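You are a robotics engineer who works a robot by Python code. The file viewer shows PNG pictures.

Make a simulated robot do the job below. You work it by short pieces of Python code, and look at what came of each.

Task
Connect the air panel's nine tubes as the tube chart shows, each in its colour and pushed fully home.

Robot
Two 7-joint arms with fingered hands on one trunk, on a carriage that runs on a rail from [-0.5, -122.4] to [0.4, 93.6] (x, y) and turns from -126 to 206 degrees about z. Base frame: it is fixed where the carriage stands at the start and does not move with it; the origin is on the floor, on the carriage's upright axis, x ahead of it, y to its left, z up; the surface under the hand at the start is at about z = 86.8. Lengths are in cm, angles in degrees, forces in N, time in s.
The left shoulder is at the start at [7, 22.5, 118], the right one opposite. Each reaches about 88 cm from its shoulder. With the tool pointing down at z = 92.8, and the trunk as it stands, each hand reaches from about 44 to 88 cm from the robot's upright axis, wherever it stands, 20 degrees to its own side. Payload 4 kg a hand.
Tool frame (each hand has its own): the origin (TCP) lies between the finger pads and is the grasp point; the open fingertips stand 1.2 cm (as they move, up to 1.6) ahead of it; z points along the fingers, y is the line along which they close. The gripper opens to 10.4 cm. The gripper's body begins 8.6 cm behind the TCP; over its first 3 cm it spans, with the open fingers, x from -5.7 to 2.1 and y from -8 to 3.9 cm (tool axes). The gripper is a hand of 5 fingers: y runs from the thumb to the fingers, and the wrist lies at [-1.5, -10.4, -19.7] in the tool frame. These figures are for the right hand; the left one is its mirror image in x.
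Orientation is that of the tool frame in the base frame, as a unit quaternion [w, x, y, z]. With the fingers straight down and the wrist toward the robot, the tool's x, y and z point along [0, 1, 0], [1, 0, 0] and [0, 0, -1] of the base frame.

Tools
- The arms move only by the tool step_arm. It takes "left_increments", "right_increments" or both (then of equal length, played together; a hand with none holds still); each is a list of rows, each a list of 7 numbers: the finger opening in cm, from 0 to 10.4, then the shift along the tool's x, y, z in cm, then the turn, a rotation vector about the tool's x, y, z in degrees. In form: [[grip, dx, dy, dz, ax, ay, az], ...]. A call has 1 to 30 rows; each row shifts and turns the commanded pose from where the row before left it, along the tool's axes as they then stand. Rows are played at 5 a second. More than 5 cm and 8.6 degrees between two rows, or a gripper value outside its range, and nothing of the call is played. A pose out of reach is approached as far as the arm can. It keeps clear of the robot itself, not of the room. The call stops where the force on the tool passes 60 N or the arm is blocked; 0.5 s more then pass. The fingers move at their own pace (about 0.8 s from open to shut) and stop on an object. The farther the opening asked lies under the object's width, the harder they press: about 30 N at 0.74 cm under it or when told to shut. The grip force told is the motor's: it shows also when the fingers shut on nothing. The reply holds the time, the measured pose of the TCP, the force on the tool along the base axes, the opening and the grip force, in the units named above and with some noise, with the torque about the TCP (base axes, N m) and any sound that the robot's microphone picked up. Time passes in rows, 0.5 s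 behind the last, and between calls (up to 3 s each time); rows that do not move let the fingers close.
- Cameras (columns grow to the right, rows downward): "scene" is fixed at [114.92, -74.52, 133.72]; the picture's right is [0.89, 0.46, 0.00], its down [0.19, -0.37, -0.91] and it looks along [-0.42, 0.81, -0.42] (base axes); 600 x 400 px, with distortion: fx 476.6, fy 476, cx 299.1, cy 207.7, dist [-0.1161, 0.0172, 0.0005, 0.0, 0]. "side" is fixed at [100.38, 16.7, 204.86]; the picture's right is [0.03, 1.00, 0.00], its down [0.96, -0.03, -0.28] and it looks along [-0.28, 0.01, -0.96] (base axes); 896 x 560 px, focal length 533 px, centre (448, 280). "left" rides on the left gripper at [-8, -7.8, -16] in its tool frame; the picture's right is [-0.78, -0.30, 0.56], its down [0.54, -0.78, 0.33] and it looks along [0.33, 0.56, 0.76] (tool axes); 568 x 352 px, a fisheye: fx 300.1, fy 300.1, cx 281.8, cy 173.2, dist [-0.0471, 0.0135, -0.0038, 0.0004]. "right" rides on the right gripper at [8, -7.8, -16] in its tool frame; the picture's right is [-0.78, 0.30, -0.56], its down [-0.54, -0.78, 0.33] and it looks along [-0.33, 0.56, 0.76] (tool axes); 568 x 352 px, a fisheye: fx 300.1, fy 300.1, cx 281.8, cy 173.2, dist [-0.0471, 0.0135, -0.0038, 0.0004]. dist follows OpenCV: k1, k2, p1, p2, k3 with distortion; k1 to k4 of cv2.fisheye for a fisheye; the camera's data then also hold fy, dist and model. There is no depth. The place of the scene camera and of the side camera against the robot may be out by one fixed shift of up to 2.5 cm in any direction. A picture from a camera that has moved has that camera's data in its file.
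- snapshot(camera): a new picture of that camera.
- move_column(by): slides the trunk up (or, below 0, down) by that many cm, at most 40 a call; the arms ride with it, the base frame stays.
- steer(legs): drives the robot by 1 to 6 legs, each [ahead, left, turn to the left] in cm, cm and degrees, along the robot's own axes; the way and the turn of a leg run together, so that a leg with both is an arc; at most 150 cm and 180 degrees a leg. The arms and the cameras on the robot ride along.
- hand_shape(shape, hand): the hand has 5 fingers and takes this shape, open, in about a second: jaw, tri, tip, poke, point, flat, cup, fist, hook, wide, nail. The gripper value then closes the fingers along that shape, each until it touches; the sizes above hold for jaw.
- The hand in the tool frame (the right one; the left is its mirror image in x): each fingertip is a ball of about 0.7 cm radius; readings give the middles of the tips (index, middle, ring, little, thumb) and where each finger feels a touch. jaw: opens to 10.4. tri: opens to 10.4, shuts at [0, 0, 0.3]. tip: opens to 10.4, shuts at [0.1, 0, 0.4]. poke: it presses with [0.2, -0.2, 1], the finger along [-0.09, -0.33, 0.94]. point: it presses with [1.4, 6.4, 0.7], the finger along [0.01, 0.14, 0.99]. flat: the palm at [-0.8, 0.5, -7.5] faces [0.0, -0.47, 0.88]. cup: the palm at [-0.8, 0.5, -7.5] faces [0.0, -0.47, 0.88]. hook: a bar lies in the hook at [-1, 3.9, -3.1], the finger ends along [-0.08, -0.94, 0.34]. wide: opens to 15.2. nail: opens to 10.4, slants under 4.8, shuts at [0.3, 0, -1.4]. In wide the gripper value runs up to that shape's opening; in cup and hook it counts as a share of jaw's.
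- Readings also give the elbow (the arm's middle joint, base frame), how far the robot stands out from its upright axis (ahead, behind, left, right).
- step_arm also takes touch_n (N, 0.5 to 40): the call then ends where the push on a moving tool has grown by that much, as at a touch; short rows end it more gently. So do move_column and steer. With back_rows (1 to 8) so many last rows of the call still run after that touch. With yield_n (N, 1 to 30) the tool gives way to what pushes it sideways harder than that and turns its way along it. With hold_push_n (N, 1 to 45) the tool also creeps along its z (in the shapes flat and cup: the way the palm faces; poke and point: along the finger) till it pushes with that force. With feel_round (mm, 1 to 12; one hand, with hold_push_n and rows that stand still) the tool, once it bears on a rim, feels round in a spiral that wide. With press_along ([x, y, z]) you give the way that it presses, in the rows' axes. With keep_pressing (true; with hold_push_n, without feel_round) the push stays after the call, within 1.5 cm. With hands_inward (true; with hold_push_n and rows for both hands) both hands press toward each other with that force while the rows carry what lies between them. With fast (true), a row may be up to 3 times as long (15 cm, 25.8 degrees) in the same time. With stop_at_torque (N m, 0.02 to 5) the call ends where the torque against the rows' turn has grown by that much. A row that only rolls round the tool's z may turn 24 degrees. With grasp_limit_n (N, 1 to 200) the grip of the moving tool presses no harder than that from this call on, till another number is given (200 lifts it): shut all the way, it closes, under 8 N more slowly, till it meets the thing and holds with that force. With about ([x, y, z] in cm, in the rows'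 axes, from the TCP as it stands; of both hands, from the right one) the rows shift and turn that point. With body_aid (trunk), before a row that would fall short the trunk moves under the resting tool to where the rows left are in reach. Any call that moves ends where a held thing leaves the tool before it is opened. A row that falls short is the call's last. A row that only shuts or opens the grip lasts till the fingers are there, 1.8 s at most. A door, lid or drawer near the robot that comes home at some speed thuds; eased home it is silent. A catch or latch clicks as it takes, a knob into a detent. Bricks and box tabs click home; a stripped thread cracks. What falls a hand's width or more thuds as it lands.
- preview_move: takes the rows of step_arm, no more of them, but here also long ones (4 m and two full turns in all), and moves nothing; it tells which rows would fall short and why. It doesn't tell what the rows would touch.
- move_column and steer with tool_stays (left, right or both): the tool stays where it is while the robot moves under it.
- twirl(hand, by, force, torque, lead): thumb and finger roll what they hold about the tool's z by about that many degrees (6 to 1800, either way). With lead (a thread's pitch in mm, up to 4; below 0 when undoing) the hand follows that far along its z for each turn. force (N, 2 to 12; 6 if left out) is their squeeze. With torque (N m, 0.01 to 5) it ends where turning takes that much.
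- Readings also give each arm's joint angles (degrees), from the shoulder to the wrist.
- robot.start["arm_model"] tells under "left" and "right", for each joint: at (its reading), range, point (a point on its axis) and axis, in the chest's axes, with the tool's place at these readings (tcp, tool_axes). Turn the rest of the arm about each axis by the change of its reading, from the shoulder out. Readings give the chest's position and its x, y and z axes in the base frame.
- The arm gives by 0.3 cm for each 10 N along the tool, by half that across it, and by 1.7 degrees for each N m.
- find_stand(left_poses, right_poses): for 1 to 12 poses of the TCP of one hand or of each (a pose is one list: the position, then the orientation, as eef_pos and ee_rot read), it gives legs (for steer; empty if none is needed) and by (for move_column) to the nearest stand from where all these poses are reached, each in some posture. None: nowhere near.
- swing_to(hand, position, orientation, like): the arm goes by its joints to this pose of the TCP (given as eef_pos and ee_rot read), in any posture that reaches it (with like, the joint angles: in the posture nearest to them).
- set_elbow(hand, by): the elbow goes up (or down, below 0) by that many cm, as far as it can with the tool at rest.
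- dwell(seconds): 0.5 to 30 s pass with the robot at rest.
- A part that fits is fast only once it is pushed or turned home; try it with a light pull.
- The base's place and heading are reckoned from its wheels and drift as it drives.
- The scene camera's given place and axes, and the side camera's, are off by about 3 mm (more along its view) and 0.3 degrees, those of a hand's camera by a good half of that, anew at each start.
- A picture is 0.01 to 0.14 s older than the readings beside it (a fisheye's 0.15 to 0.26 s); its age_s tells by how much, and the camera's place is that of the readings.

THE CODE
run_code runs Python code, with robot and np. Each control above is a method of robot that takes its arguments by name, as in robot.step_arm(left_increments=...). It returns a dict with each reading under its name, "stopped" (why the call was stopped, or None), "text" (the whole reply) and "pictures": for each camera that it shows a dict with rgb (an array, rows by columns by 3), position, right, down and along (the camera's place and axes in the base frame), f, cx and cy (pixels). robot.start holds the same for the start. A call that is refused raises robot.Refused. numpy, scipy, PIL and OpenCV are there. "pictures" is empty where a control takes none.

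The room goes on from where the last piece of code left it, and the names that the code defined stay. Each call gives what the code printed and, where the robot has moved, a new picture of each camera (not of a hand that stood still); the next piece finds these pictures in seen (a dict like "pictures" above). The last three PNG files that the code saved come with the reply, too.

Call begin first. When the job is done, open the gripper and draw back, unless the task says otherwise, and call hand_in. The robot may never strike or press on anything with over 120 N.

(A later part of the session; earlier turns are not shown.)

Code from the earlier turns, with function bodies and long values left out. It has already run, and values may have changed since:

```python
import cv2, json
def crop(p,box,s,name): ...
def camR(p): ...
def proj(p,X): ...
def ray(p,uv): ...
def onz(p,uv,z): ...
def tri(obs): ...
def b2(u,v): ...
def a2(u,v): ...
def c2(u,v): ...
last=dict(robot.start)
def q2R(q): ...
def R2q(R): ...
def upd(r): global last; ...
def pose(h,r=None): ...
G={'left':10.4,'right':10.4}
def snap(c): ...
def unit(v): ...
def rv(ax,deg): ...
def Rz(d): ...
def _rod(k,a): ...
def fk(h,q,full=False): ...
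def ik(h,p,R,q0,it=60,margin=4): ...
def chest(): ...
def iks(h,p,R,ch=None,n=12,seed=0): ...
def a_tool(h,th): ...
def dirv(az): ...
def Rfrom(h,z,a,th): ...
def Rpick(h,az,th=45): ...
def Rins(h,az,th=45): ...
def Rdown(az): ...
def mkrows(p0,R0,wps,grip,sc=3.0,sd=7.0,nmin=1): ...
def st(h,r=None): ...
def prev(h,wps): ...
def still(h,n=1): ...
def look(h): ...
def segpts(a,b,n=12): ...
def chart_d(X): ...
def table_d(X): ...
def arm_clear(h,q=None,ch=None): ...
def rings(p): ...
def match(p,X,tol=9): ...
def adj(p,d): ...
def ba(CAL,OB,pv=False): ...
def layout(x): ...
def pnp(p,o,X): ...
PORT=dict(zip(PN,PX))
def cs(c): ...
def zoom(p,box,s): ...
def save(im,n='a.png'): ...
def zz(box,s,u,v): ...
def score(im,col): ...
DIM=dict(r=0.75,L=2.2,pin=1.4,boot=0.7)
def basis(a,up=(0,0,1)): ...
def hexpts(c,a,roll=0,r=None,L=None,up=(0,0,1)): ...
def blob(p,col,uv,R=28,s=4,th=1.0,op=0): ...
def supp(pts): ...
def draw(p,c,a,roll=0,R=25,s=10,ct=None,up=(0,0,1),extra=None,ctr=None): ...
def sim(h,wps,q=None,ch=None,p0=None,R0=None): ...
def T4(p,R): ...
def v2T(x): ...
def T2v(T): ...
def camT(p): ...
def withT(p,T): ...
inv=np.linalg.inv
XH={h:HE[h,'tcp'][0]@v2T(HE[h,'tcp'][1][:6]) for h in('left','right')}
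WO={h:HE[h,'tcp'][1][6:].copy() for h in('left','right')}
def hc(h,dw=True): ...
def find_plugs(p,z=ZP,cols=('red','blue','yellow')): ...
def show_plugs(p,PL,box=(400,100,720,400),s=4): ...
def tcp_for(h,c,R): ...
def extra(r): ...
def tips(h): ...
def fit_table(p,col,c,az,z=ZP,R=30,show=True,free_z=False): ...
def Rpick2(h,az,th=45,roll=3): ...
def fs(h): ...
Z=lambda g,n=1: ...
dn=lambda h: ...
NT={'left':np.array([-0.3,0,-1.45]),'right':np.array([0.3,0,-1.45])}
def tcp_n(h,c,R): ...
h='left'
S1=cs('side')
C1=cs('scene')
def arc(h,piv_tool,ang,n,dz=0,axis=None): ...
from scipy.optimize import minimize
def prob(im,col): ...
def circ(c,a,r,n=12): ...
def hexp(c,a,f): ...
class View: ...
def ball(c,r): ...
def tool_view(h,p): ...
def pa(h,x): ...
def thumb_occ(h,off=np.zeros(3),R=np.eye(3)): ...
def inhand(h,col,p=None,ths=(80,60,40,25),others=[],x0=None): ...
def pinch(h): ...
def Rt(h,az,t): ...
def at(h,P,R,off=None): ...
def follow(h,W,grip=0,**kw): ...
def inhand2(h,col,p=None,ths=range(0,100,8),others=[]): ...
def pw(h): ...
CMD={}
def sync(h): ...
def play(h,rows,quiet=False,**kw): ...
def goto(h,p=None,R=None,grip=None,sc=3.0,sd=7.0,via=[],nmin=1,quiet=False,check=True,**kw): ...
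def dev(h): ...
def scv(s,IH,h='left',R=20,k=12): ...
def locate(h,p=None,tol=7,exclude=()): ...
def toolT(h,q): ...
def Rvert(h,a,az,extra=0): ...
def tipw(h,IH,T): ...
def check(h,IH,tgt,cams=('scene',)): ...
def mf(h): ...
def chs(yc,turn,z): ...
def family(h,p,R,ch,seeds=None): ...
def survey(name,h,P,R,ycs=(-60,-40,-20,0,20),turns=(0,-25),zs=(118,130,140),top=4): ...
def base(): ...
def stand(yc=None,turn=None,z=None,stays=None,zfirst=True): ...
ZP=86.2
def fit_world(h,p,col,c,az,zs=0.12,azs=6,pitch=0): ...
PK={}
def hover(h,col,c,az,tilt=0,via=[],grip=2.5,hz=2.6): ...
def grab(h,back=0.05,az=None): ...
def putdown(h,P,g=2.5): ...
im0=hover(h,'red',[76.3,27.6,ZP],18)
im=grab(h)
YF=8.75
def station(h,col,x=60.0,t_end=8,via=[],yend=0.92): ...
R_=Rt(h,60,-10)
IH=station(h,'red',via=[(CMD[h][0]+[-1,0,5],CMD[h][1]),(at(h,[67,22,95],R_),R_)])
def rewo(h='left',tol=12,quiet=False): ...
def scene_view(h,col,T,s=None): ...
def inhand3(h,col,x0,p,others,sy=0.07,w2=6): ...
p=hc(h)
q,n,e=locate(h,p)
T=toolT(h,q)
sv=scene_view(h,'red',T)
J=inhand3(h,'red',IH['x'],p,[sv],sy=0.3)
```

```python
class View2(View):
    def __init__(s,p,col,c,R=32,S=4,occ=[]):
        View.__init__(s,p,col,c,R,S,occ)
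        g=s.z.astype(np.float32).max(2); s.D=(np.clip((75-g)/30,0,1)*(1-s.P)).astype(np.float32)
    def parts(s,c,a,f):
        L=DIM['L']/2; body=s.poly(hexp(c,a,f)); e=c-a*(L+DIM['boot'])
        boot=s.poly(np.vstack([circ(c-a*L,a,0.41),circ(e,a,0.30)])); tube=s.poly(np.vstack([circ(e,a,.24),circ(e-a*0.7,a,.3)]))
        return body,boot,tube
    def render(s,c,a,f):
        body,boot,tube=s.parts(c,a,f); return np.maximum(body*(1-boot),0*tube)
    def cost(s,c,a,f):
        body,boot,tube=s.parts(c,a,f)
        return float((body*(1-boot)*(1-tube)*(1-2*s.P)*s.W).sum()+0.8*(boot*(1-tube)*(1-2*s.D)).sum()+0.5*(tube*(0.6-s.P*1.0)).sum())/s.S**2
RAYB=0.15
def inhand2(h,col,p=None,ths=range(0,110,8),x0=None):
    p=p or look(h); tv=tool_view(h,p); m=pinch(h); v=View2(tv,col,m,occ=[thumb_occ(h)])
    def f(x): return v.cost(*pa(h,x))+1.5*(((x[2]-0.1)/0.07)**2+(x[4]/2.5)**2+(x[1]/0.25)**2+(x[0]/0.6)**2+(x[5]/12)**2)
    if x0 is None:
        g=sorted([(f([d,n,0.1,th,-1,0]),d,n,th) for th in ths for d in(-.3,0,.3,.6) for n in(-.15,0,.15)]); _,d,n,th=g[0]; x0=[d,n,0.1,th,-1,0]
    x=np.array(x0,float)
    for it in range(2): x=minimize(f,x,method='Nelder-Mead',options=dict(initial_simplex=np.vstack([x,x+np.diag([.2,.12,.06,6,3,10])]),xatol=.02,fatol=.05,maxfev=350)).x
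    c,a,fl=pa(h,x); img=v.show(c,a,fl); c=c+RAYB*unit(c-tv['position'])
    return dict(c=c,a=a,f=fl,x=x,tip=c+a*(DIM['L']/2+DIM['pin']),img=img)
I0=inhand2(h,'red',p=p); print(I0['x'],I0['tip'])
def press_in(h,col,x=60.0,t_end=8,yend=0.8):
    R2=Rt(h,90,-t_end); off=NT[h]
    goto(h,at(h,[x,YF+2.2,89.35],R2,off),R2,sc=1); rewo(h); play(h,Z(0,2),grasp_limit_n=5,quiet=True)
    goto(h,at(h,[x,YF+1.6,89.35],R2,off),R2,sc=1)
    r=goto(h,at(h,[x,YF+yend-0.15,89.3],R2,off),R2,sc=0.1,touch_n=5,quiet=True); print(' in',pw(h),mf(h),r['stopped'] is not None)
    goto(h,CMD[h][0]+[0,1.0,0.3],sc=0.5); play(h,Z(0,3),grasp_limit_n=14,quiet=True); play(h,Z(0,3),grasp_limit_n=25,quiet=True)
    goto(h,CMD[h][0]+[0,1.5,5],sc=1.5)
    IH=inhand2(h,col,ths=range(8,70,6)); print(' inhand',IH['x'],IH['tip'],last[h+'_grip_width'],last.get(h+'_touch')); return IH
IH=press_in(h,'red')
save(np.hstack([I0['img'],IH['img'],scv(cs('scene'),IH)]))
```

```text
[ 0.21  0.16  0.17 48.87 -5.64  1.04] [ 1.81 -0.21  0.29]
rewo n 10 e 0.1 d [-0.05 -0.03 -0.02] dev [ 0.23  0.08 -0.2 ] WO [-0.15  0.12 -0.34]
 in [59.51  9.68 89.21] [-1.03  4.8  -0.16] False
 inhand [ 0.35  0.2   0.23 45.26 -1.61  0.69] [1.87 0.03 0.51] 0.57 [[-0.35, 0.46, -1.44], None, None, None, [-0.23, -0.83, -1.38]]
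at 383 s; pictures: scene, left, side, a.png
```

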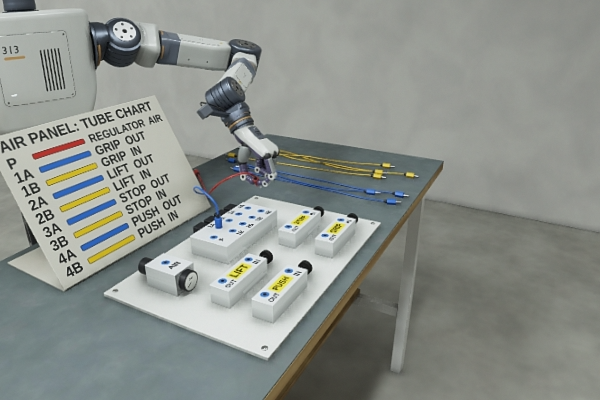

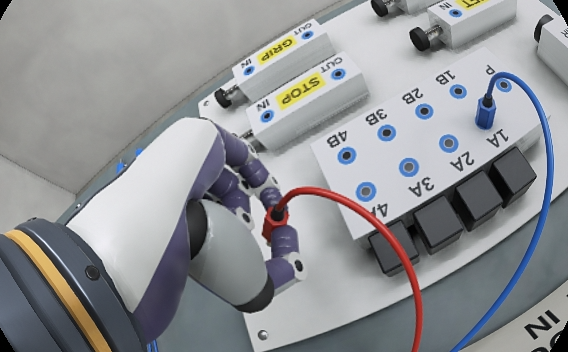

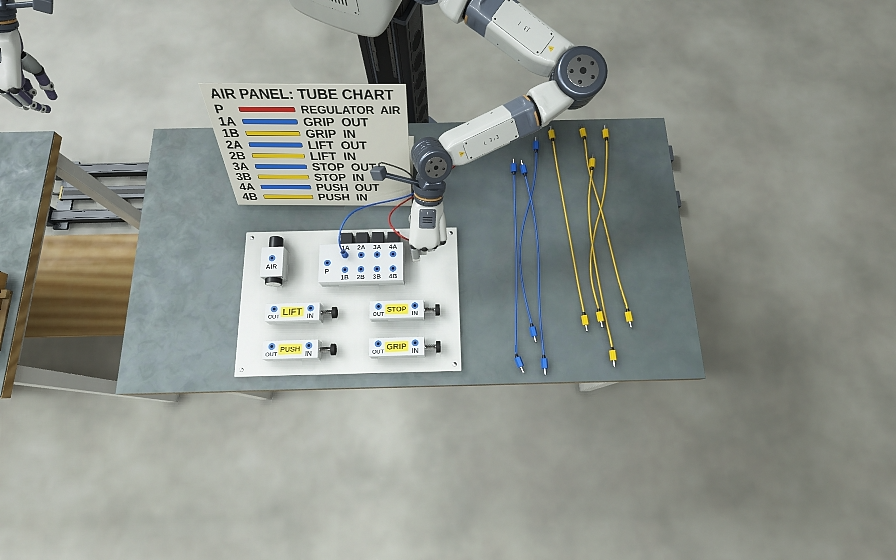

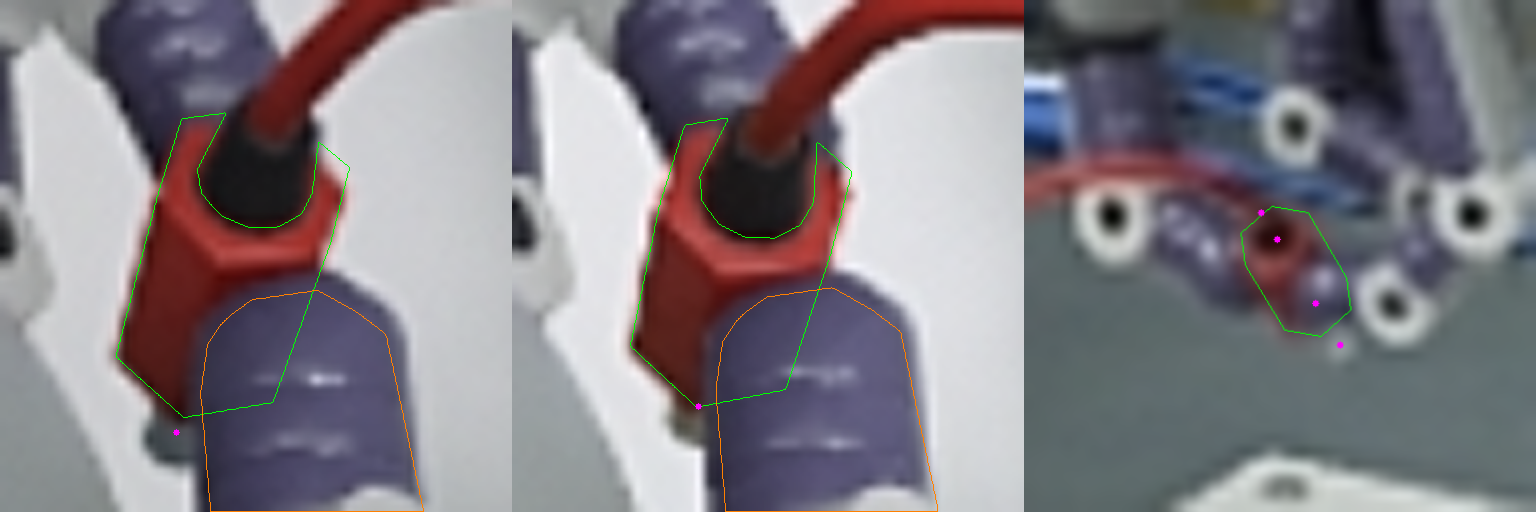

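```python
IH=press_in(h,'red',t_end=-12,yend=0.9)
save(np.hstack([IH['img'],scv(cs('scene'),IH)]))
```

```text
rewo n 8 e 0.09 d [ 0.01 -0.08 -0.01] dev [-0.18  0.09  0.11] WO [-0.14  0.04 -0.35]
 in [59.8   9.8  89.15] [-1.45  4.4  -0.14] False
 inhand [  0.41   0.27   0.25  31.03   3.49 -13.09] [1.41 0.19 1.08] 0.53 [[-0.13, 0.36, -1.11], None, None, None, [-0.14, -0.9, -1.04]]
at 394 s; pictures: scene, left, side, a.png
```

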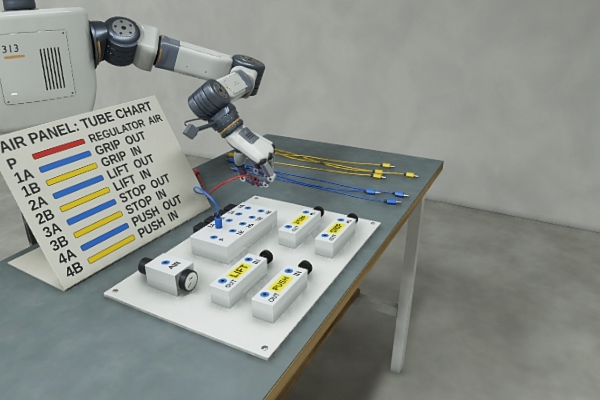

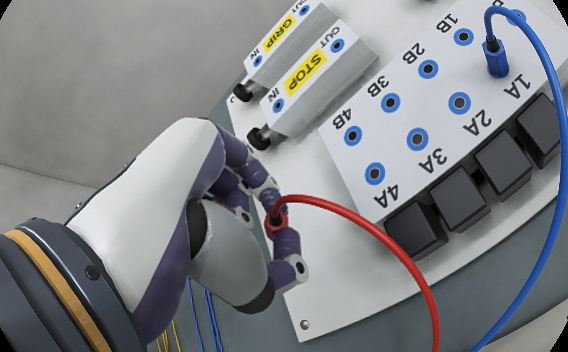

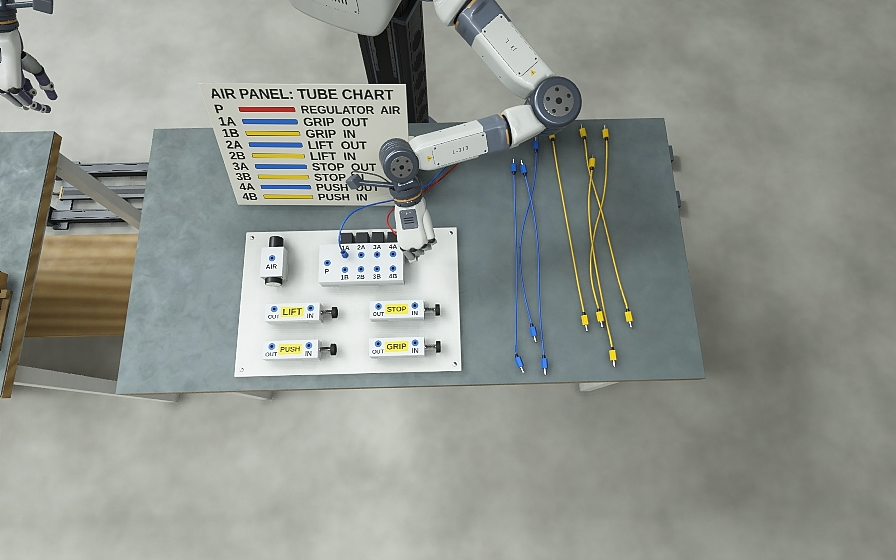

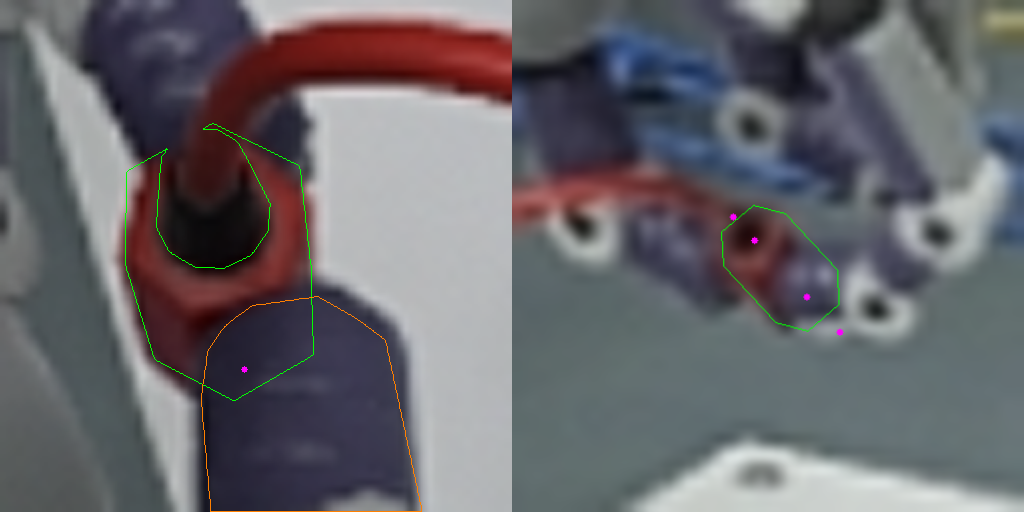

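```python
play(h,Z(0,2),grasp_limit_n=18,quiet=True)
def setih(h,x):
    c,a,fl=pa(h,x); c=c+RAYB*unit(c-XH[h][:3,3]); return dict(c=c,a=a,f=fl,x=np.array(x,float),tip=c+a*(DIM['L']/2+DIM['pin']))
IH=setih(h,[0.33,0.27,0.18,29,-1,-8]); print(IH['tip'])
def hover_port(h,IH,port,azl,via=[],hz=0.7,top=4):
    tgt=PORT[port]; R=Rvert(h,IH['a'],azl); p=at(h,tgt,R,IH['tip'])
    s=sim(h,list(via)+[(p+[0,0,top],R),(p-[0,0,1.5],R)]); print(s)
    if s['err']>0.03: raise RuntimeError('unreachable')
    goto(h,p+[0,0,hz+0.5],R,via=list(via)+[(p+[0,0,top],R)],sc=1.5,sd=5)
    pic=hc(h); q,n,e=locate(h,pic); T=toolT(h,q); d=tipw(h,IH,T)-tgt; print(' n',n,'d',d)
    goto(h,CMD[h][0]-d+[0,0,hz],sc=0.3)
    d,n,im=check(h,IH,tgt); print(' n',n,'d',d,last[h+'_ft_force'],last[h+'_grip_width']); return d,im
R_=Rt(h,85,-25)
d,im=hover_port(h,IH,'P',78,via=[(at(h,[65,8,98],R_),R_),(at(h,[66,-4,98],R_),R_)]); save(im)
```

```text
[ 1.34 -0.07  1.06]
{'err': 0.0, 'lim': 25, 'chart': 7.0, 'table': 13.9, 'q': array([ 39.,  49., -52., 103.,  37., -51.,  73.])}
 n 7 d [0.04 0.1  1.07]
 n 7 d [-0.04 -0.05  0.66] [-0.3, -0.4, 0.2] 0.49
at 401 s; pictures: scene, left, side, a.png
```

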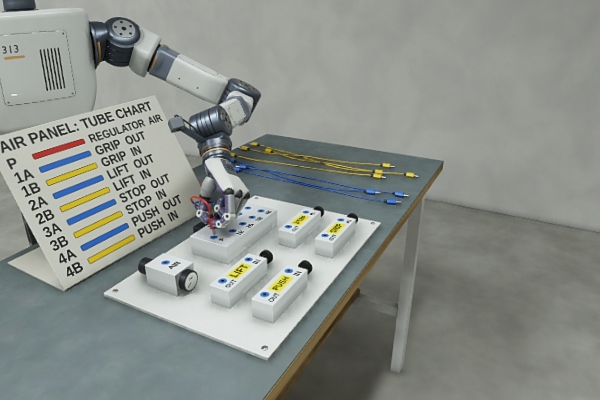

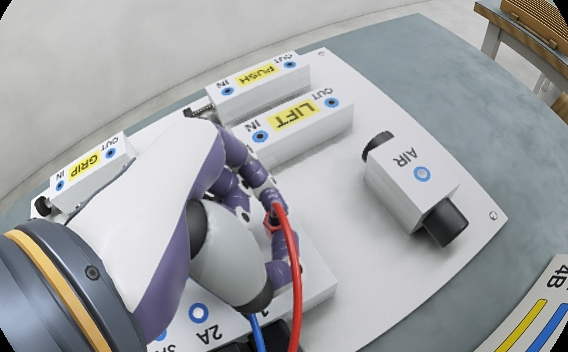

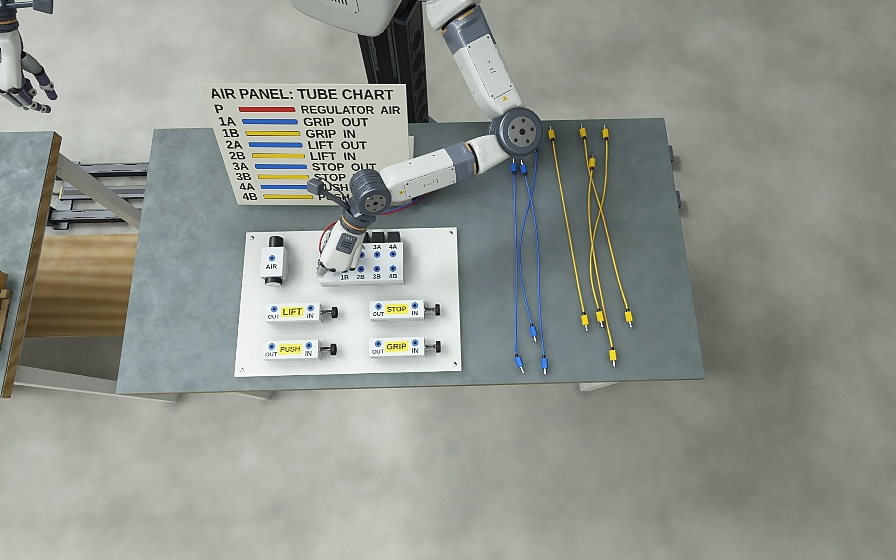

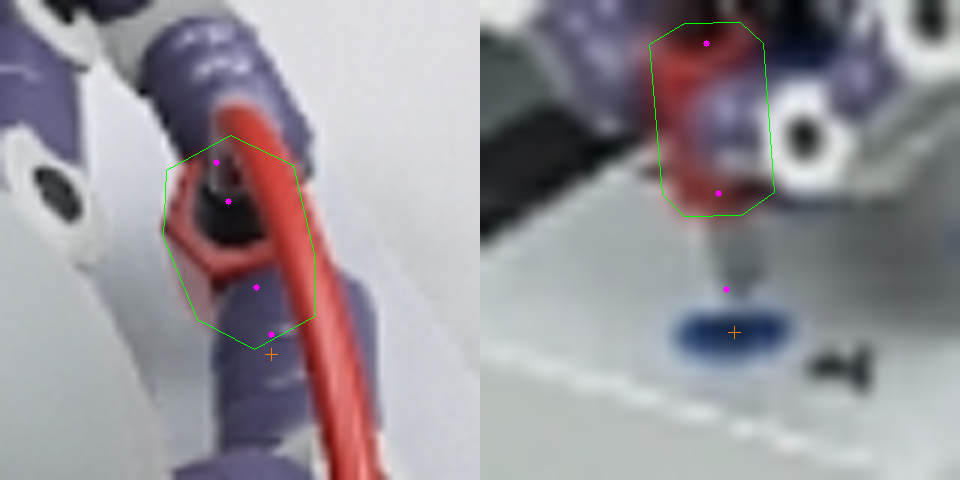

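```python
def nudge(h,dw,n=3):
    p0,R0=CMD[h]; rows=mkrows(p0,R0,[(p0+np.array(dw,float),R0)],G[h],0.3,7)+Z(G[h],n)
    r=play(h,rows,quiet=True)
    if r['stopped']: raise RuntimeError(r['stopped'])
    return np.array(r[h+'_mean force']),('snap' in r['text'] or 'click' in r['text'])
def push_home(h,IH,port,d,fmax=19):
    tgt=PORT[port]; zt=pose(h)[0][2]-d[2]; F0=mf(h); snapd=False
    if np.linalg.norm(F0)>1: print(' preload',F0)
    F,s_=nudge(h,[0,0,-(d[2]-0.15)])
    for i in range(40):
        lat=np.linalg.norm(F[:2]); dz=0.15 if F[2]<4 else 0.22
        if lat>3.5: dz=0.05
        F,s_=nudge(h,np.r_[np.clip(0.04*F[:2],-.15,.15),-dz]); dep=zt-pose(h)[0][2]; snapd|=s_
        tq=np.linalg.norm(last[h+'_wrist_torque']); print(f' {i} dep {dep:.2f} F {F} tq {tq:.2f}'+(' SNAP' if s_ else ''))
        if F[2]>6 and dep<0.2 and not snapd: print(' on the rim'); return 'rim'
        if tq>0.6: print(' torque'); return 'torque'
        if snapd and F[2]>14: break
        if F[2]>fmax: break
    d2,n,_=check(h,IH,tgt,cams=()); print(' depth by camera',d2,n)
    return 'snap' if snapd else 'nosnap'
def pull_release(h,g=2.4):
    F=mf(h)
    for i in range(12):
        F,_=nudge(h,np.r_[np.clip(0.04*F[:2],-.15,.15),0.45 if F[2]>6 else 0.22])
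        if F[2]<-3: break
    print(' pull',F,pose(h)[0])
    ok=F[2]<-3
    if ok:
        F,_=nudge(h,np.r_[np.clip(0.04*F[:2],-.15,.15),0.07*F[2]]); play(h,Z(g,2),quiet=True); sync(h)
    return ok
goto(h,CMD[h][0]-0.17*dirv(78)+[0.03,0.02,0],sc=.3)
res=push_home(h,IH,'P',d); print(res,pose(h)[0])
d,n,im=check(h,IH,PORT['P']); save(im)
```

```text
0 dep -0.09 F [-0.33 -0.29  0.36] tq 0.03
 1 dep 0.06 F [-0.3  -0.11 -0.2 ] tq 0.04
 2 dep 0.10 F [-1.08 -0.18  1.74] tq 0.05
 3 dep 0.23 F [-1.28 -0.11  2.13] tq 0.05
 4 dep 0.35 F [-0.68  0.05  3.43] tq 0.06
 5 dep 0.40 F [-0.49 -0.55  4.46] tq 0.09
 6 dep 0.64 F [-1.14 -0.02  4.56] tq 0.06
 7 dep 0.71 F [-0.28 -0.11  6.07] tq 0.12
 8 dep 0.73 F [-0.18  1.47  8.3 ] tq 0.06
 9 dep 0.91 F [ 0.1   0.05 11.03] tq 0.12
 10 dep 1.10 F [ 1.97 -1.04 11.61] tq 0.05
 11 dep 1.18 F [ 0.37 -0.44 14.07] tq 0.06
 12 dep 1.26 F [-0.13 -0.08 14.98] tq 0.14
 13 dep 1.37 F [ 0.92 -0.3  16.93] tq 0.09
  >> ['heard: snap']
 14 dep 1.74 F [ 0.31  0.58 17.3 ] tq 0.13 SNAP
 depth by camera [ 0.06 -0.2  -1.74] 7
snap [62.55 -9.18 90.62]
at 418 s; pictures: scene, left, side, a.png
```

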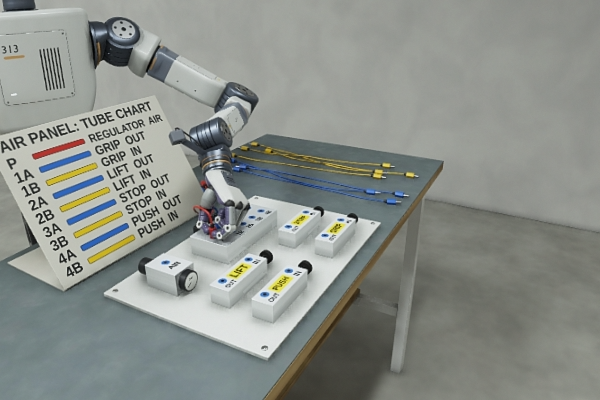

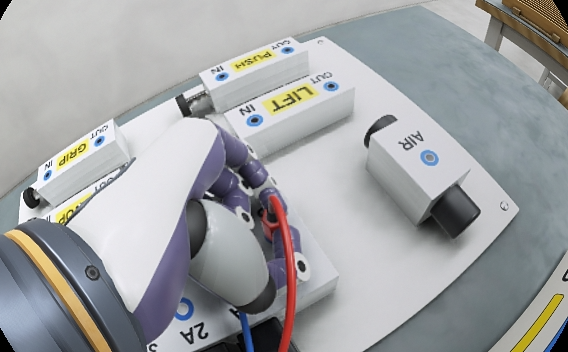

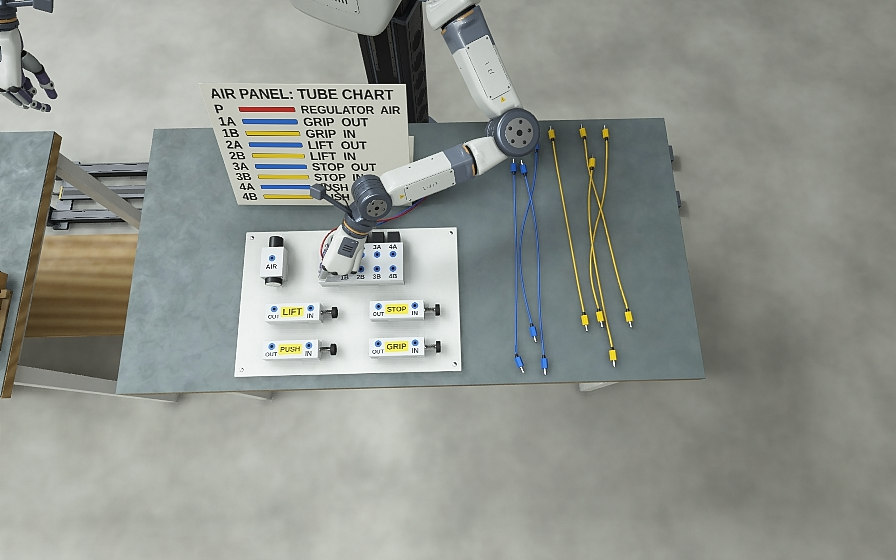

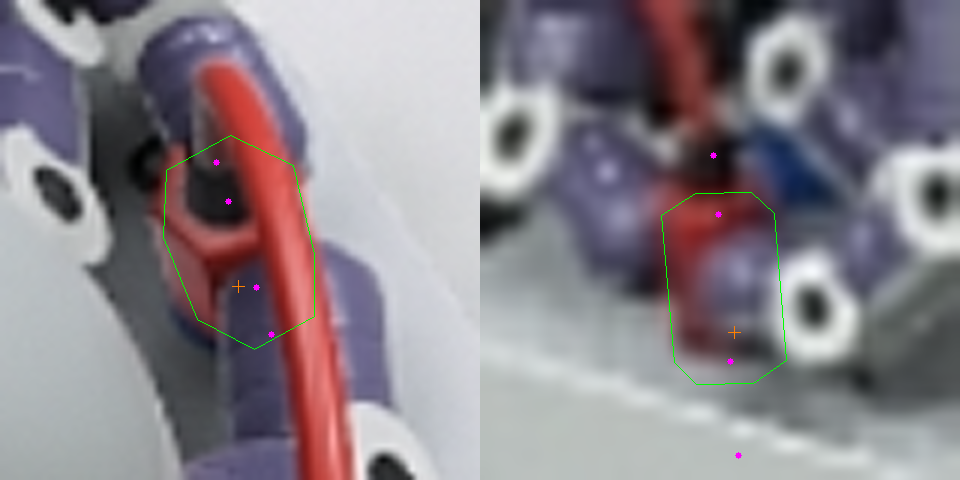

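```python
ok=pull_release(h,g=2.2); print(ok,fs(h))
def retreat(h,n=5):
    p,R=CMD[h]; r=goto(h,p-R[:,2]*n,sc=0.5,touch_n=3); print(' retreat',last[h+'_ft_force'],r['stopped'])
if ok:
    retreat(h); goto(h,CMD[h][0]+[4,6,5],sc=1,touch_n=3); goto(h,CMD[h][0]+[2,12,4],sc=1.5); goto(h,[60,34,112],Rt(h,90,0))
def views(b1=(130,90,400,300),b2_=(220,110,560,390)):
    global S1,C1
    C1=cs('scene'); S1=cs('side'); a=zoom(C1,b1,4); b=zoom(S1,b2_,3); H=max(a.shape[0],b.shape[0])
    save(a,'a.png'); save(b,'b.png')
views()
for d in find_plugs(S1,cols=('blue','red')): print(d)
```

```text
pull [-0.74  1.18 -5.96] [62.59 -9.18 90.93]
True   p=[62.49 -9.11 90.72] F=[-0.42, -0.11, 1.4] w=2.31 gf=0.1 tips=[-0.34, 1.81, -1.45],[-0.25, -2.03, -1.58]
 retreat [-0.1, 0.9, -0.2] None
{'col': 'blue', 'c': array([32.19, 23.07, 86.25]), 'az': 146, 'q': np.float64(1.5), 'A': 57}
{'col': 'blue', 'c': array([37.82, 36.  , 86.25]), 'az': -180, 'q': np.float64(1.3), 'A': 58}
{'col': 'blue', 'c': array([78.68, 37.72, 86.25]), 'az': 6, 'q': np.float64(1.3), 'A': 66}
{'col': 'blue', 'c': array([85.45, 34.05, 86.25]), 'az': 8, 'q': np.float64(1.5), 'A': 70}
{'col': 'blue', 'c': array([85.9 , 39.66, 86.25]), 'az': -2, 'q': np.float64(1.4), 'A': 70}
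{'col': 'red', 'c': array([36.47, 21.84, 86.25]), 'az': 140, 'q': np.float64(1.4), 'A': 54}
{'col': 'red', 'c': array([60.76, -9.46, 86.25]), 'az': 22, 'q': np.float64(0.9), 'A': 30}
at 438 s; pictures: scene, left, side, a.png, b.png
```

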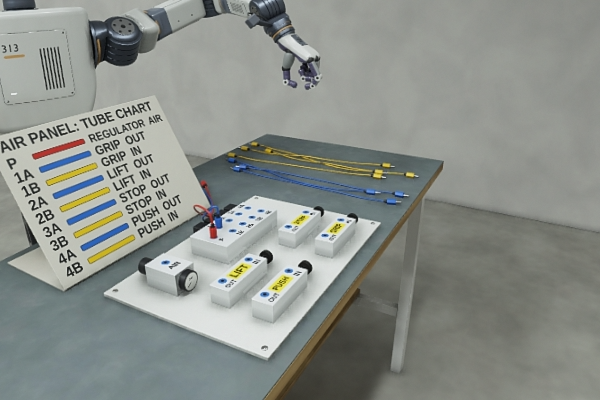

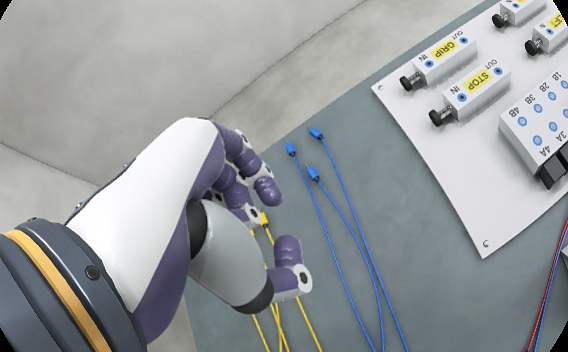

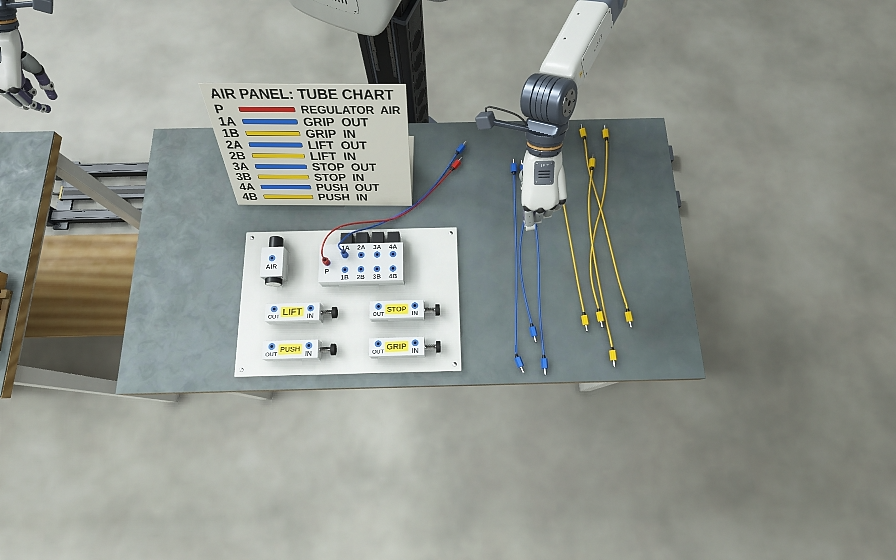

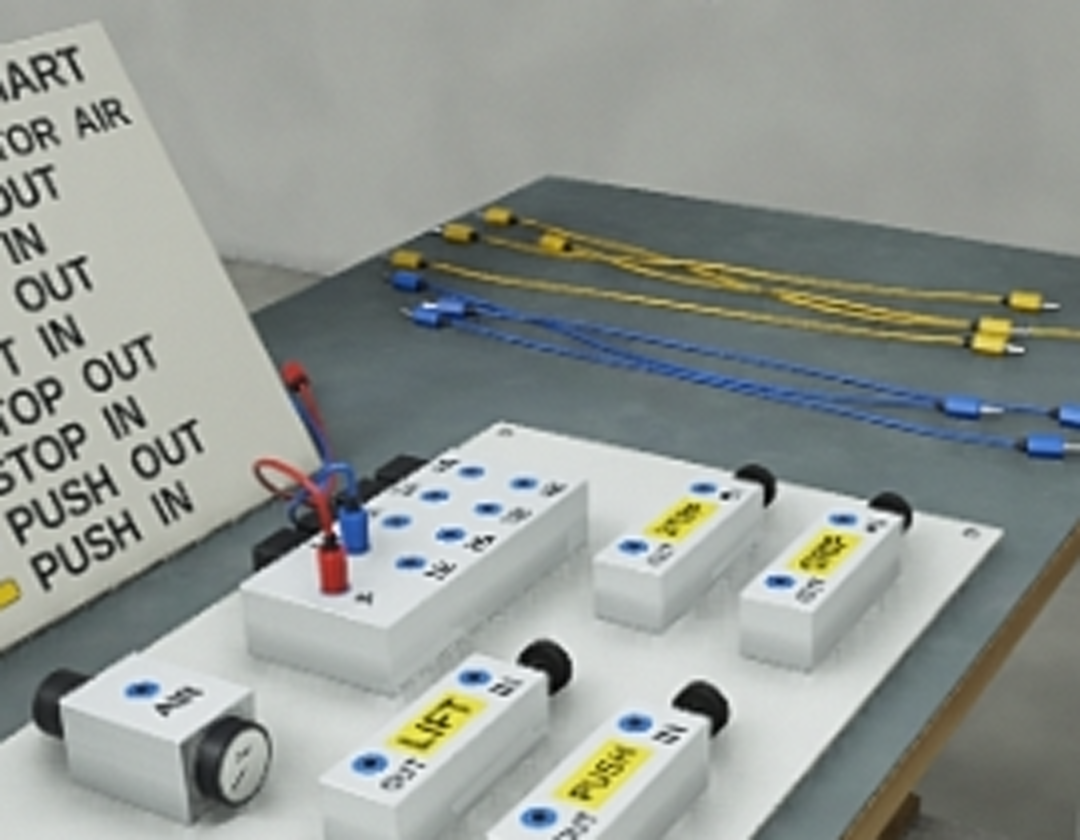

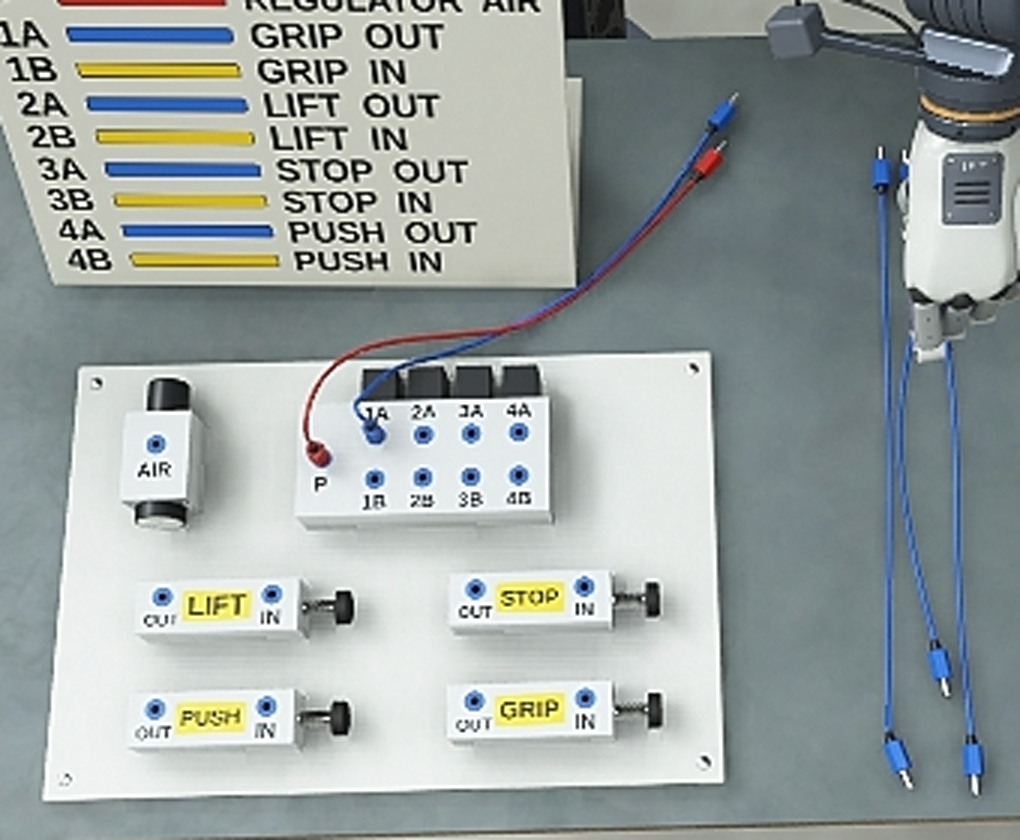

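```python
for azr in(-40,-20):
    survey(f'rev {azr}',h,[36.5,21.8,86.3],Rt(h,azr,0),ycs=(-20,0,20,40),turns=(0,-25),zs=(118,124,135),top=6)
R_=Rt(h,-40,0)
print(sim(h,[(at(h,[48,30,105],Rt(h,30,0)),Rt(h,30,0)),(at(h,[38,23,96],R_),R_),(at(h,[36.5,21.8,86.3],R_),R_)]))
save(zoom(S1,(430,130,490,190),14))
```

```text
rev -40 24
    (6.7, -20, 0, 118, (24, 6.7, 12.1, array([  57.,   78.,  -74.,   95.,  116.,  -91., -118.])))
    (6.7, -20, 0, 124, (24, 6.7, 12.1, array([  34.,   72.,  -52.,   90.,  107.,  -91., -120.])))
    (6.7, -20, 0, 135, (31, 6.7, 12.1, array([  30.,   62.,  -57.,   75.,  102.,  -84., -129.])))
    (6.7, -20, -25, 118, (23, 6.7, 12.1, array([  31.,  115.,  -83.,  102.,  141.,  -67., -145.])))
    (6.7, -20, -25, 124, (20, 6.7, 12.1, array([  23.,  107.,  -82.,   97.,  144.,  -60., -149.])))
    (6.7, 0, 0, 118, (28, 6.7, 12.1, array([ 45.,  59., -58., 112., 104., -87., -84.])))
rev -20 24
    (7.1, -20, 0, 118, (33, 7.1, 12.1, array([  32.,   82.,  -48.,   97.,  118.,  -82., -105.])))
    (7.1, -20, 0, 124, (37, 7.1, 12.1, array([  28.,   77.,  -50.,   92.,  115.,  -78., -109.])))
    (7.1, -20, 0, 135, (42, 7.1, 12.1, array([  24.,   66.,  -53.,   77.,  110.,  -73., -118.])))
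    (7.1, -20, -25, 118, (27, 7.1, 12.1, array([  71.,  120., -106.,  103.,  131.,  -72., -122.])))
    (7.1, -20, -25, 124, (28, 7.1, 12.1, array([  67.,  113., -114.,   97.,  136.,  -62., -130.])))
    (7.1, 0, 0, 118, (28, 7.1, 12.1, array([ 42.,  65., -56., 116., 103., -73., -70.])))
{'err': 0.0, 'lim': 19, 'chart': 6.4, 'table': 12.1, 'q': array([  63.,   95., -104.,  120.,  115.,  -53., -102.])}
at 438 s; pictures: a.png
```

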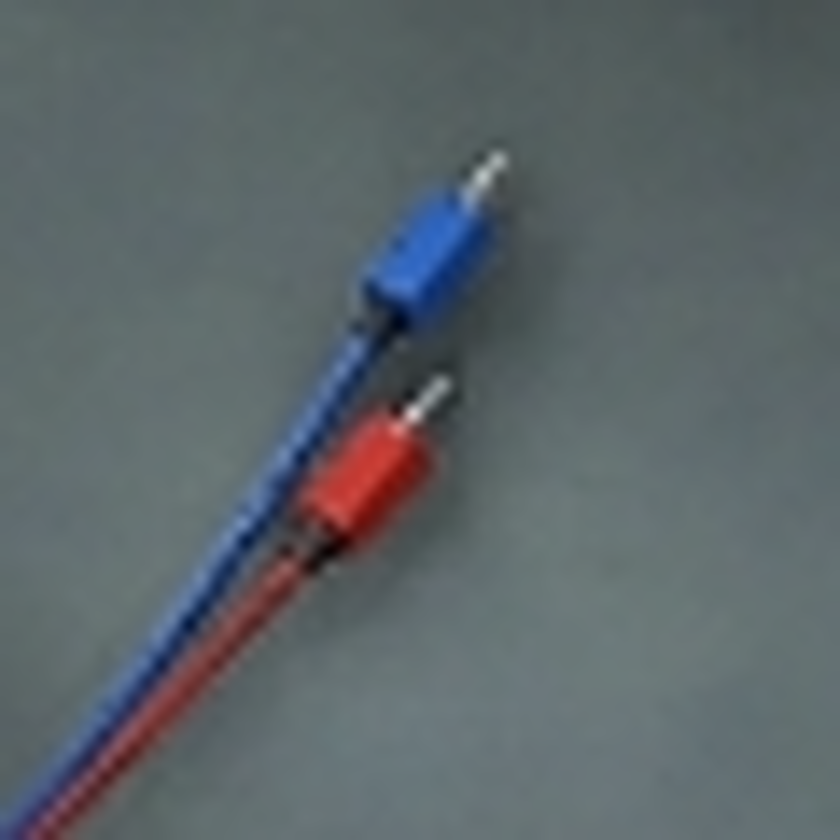

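```python
def hover(h,col,c,az,tilt=0,via=[],grip=2.5,hz=2.6,rev=0,pitch=0):
    c=np.array(c,float); R=Rt(h,az-180*rev,tilt); p=at(h,c+[0,0,0.12],R)
    s=sim(h,list(via)+[(p+[0,0,6],R),(p,R)]); print(s)
    if s['err']>0.03 or s['chart']<1: raise RuntimeError('unreachable')
    goto(h,p+[0,0,hz],R,via=list(via)+[(p+[0,0,6],R)],grip=grip)
    pic=hc(h); c2_,az2,ro,im=fit_world(h,pic,col,c,az,pitch=pitch); print('plug',c2_,round(az2,1),'roll',round(ro),'shift',c2_-c,dev(h)[0]); sync(h)
    PK.update(c=c2_,az=az2,tilt=tilt,col=col,im=im,rev=rev); return im
def grab(h,back=0.0,az=None,firm=True,hmax=0.3,lift=1.3):
    c,col=PK['c'],PK['col']; az=PK['az'] if az is None else az; R=Rt(h,az-180*PK['rev'],PK['tilt'])
    p=at(h,c-dirv(az)*back+[0,0,0.12],R)
    goto(h,p+[0,0,0.9],R,sc=0.8)
    r=goto(h,p+[0,0,-0.5],R,sc=0.15,touch_n=2,quiet=True)
    g=G[h]; play(h,Z(g,5),hold_push_n=3,press_along=dn(h),quiet=True); print('pressed',pw(h),last.get(h+'_mean force'),last.get(h+'_touch'))
    ims=[zoom(snap(h),(235,170,325,280),4)]
    if pw(h)[2]>c[2]+0.12+hmax: save(ims[0]); raise RuntimeError('fingers stand too high')
    play(h,Z(0,6),hold_push_n=3,press_along=dn(h),grasp_limit_n=5,quiet=True); print('shut',last[h+'_grip_width'],last[h+'_gripper_force'],last.get(h+'_touch'))
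    ims.append(zoom(look(h),(235,170,325,280),4))
    goto(h,CMD[h][0]+[0,0,lift],sc=0.7)
    if firm:
        for f_,n in((9,8),(14,10),(18,10)):
            r=play(h,Z(0,n),grasp_limit_n=f_,quiet=True); print(f_,last[h+'_grip_width'],last[h+'_gripper_force'],last.get(h+'_touch'))
            if r['stopped'] or last[h+'_grip_width']<0.3: break
    ims.append(zoom(look(h),(235,170,325,280),4)); return np.hstack(ims)
im0=hover(h,'blue',[32.2,23.07,ZP],147,rev=1,via=[(at(h,[48,30,105],Rt(h,30,0)),Rt(h,30,0))]); print(st(h),last['left_elbow']); save(im0)
```

```text
{'err': 0.0, 'lim': 12, 'chart': 8.3, 'table': 12.1, 'q': array([  65.,  103., -112.,  126.,  113.,  -46., -100.])}
plug [32.   22.93 86.22] 143.0 roll 7 shift [-0.2  -0.14  0.02] [ 0.1  -0.07  0.02]
left p=[32.69 22.8  87.84] F=[0.6, -0.7, 0.2] w=2.49 gf=0.1 q=[67.7, 105.9, -110.3, 128.9, 112.7, -49.7, -98.4] stop=None [23.51, 50.43, 126.98]
at 444 s; pictures: scene, left, side, a.png
```

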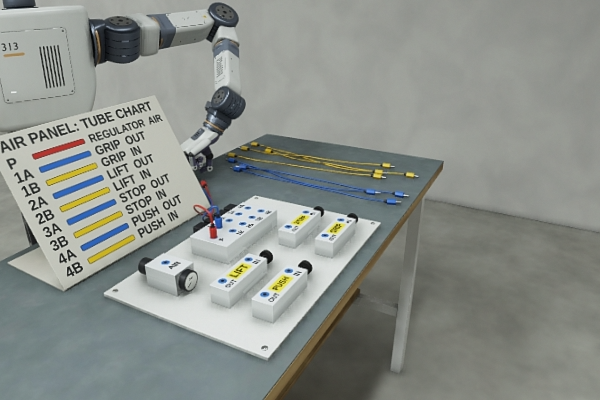

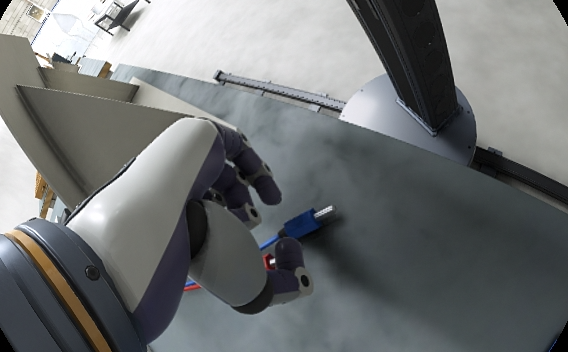

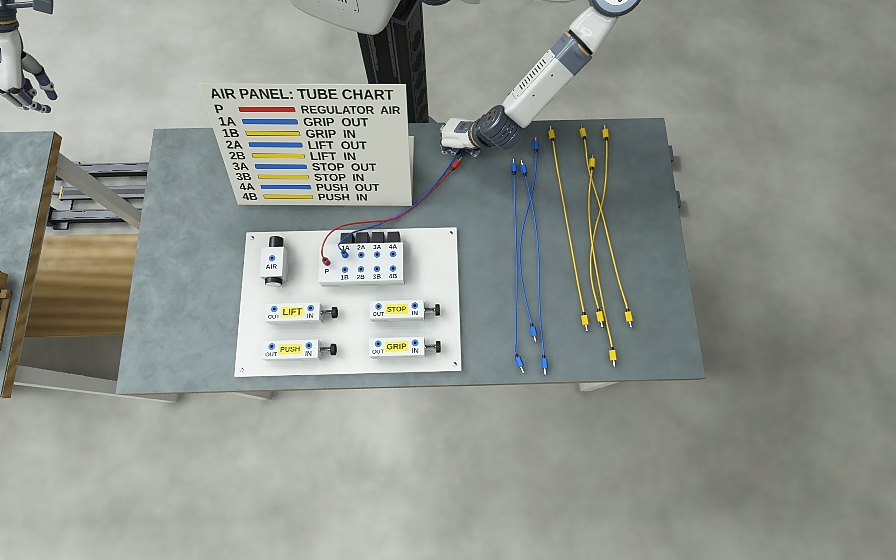

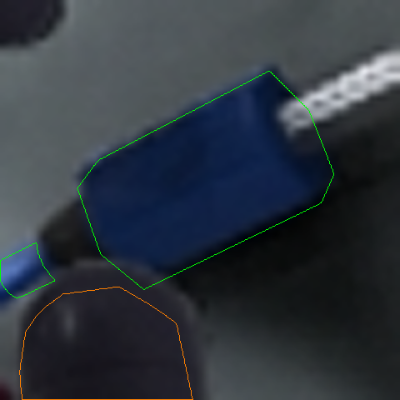

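```python
im=grab(h,firm=False,lift=0.6)
R_=Rt(h,155-180,0); goto(h,at(h,[30.8,19.6,87.0],R_),R_,sc=1,sd=4)
putdown(h,[30.8,19.6,ZP+.15])
im0=hover(h,'red',[36.4,21.8,ZP],140,rev=1); save(np.hstack([im,cv2.resize(im0,(440,440))]))
```

```text
pressed [32.16 22.9  86.4 ] [-0.02, 0.6, 2.24] [[-0.62, 1.6, -0.7], None, None, None, None]
shut 1.17 4.4 [[-0.47, 0.86, -1.28], None, None, None, [-0.28, -0.81, -1.42]]
down at [30.63 19.56 86.31]
{'err': 0.0, 'lim': 13, 'chart': 5.8, 'table': 12.1, 'q': array([  68.,   95., -109.,  120.,  115.,  -53., -102.])}
plug [36.34 21.64 86.14] 140.0 roll 5 shift [-0.06 -0.16 -0.06] [-0.11  0.18  0.1 ]
at 461 s; pictures: scene, left, side, a.png
```

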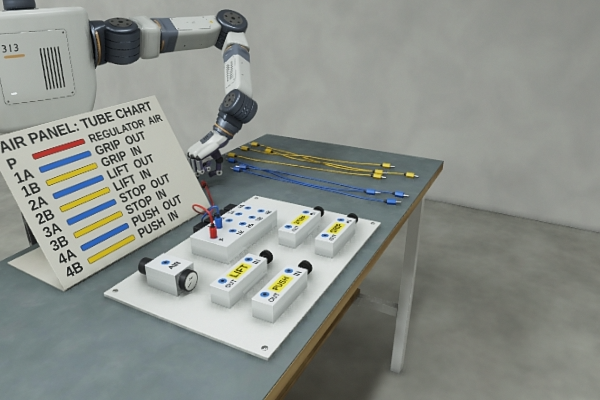

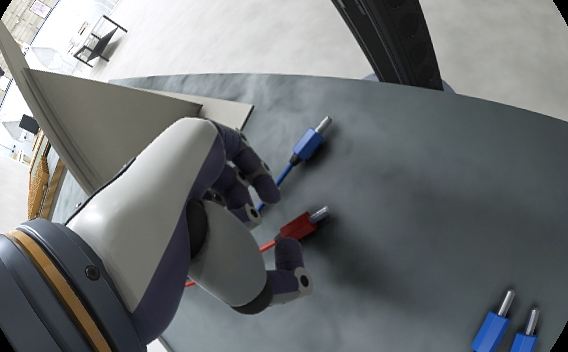

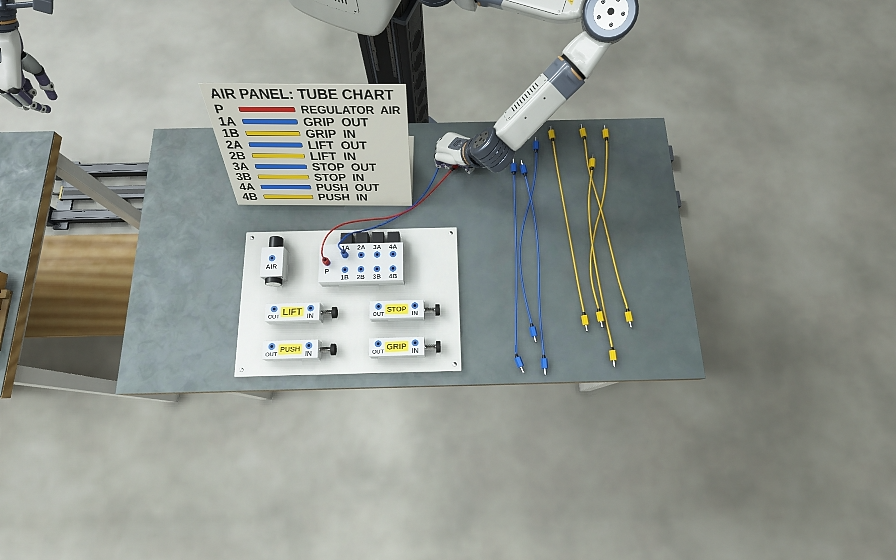

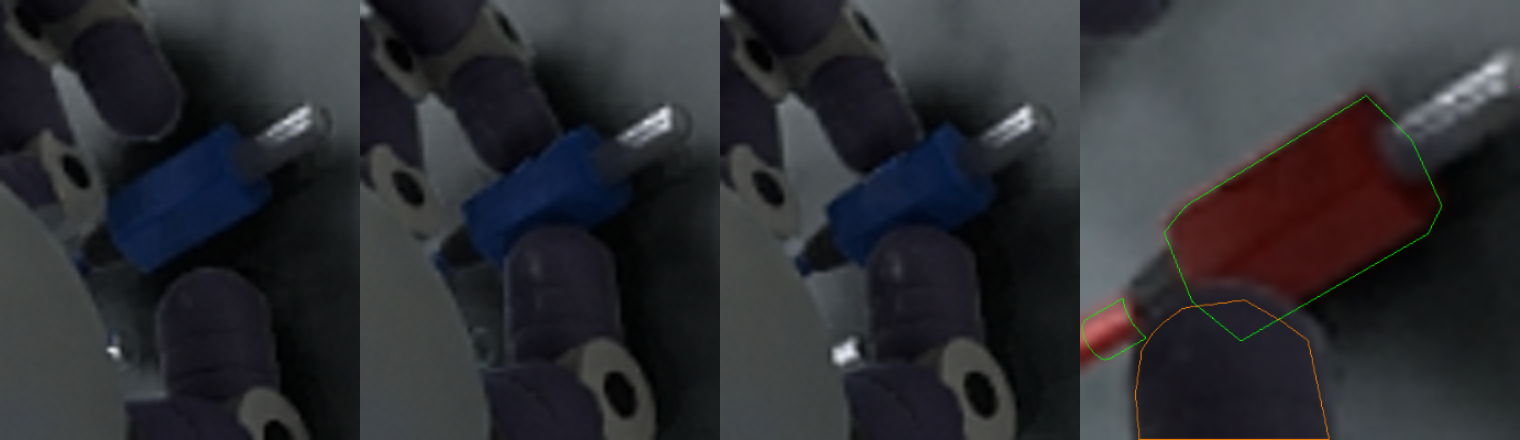

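```python
im=grab(h,firm=False,lift=1.0)
R_=Rt(h,125-180,0); goto(h,at(h,[47,25,87.3],R_),R_,sc=1,sd=4,touch_n=3); print(fs(h))
putdown(h,[47,25,ZP+.15])
goto(h,CMD[h][0]+[0,2,6])
W=[(at(h,[49,30,96],Rt(h,a_,0)),Rt(h,a_,0)) for a_ in(0,60,110)]
im0=hover(h,'red',[47,25,ZP],125,via=W); print(st(h),last['left_elbow']); save(np.hstack([im,cv2.resize(im0,(440,440))]))
```

```text
pressed [36.52 21.48 86.4 ] [-0.48, -0.38, 2.29] [[-0.59, 1.55, -0.66], None, None, None, None]
shut 1.07 4.9 [[-0.52, 0.84, -1.21], None, None, None, [-0.31, -0.86, -1.24]]
  p=[47.25 24.59 86.09] F=[0.3, 0.1, 0.2] w=1.03 gf=4.8 tips=[-0.27, 1.11, -1.39],[-0.28, -1.34, -1.5]
down at [47.1  25.06 86.56]
{'err': 0.001, 'lim': 3, 'chart': 4.0, 'table': 12.1, 'q': array([  70.,   87., -117.,  135.,   20.,  -81.,  130.])}
plug [47.06 25.34 86.29] 111.1 roll 51 shift [0.06 0.34 0.09] [-0.01 -0.08 -0.01]
left p=[46.96 25.13 87.81] F=[-0.1, 0.5, -0.3] w=2.52 gf=0.1 q=[72.6, 90.6, -115.4, 137.6, 22.4, -82.1, 126.2] stop=None [31.31, 47.88, 122.82]
at 486 s; pictures: scene, left, side, a.png
```

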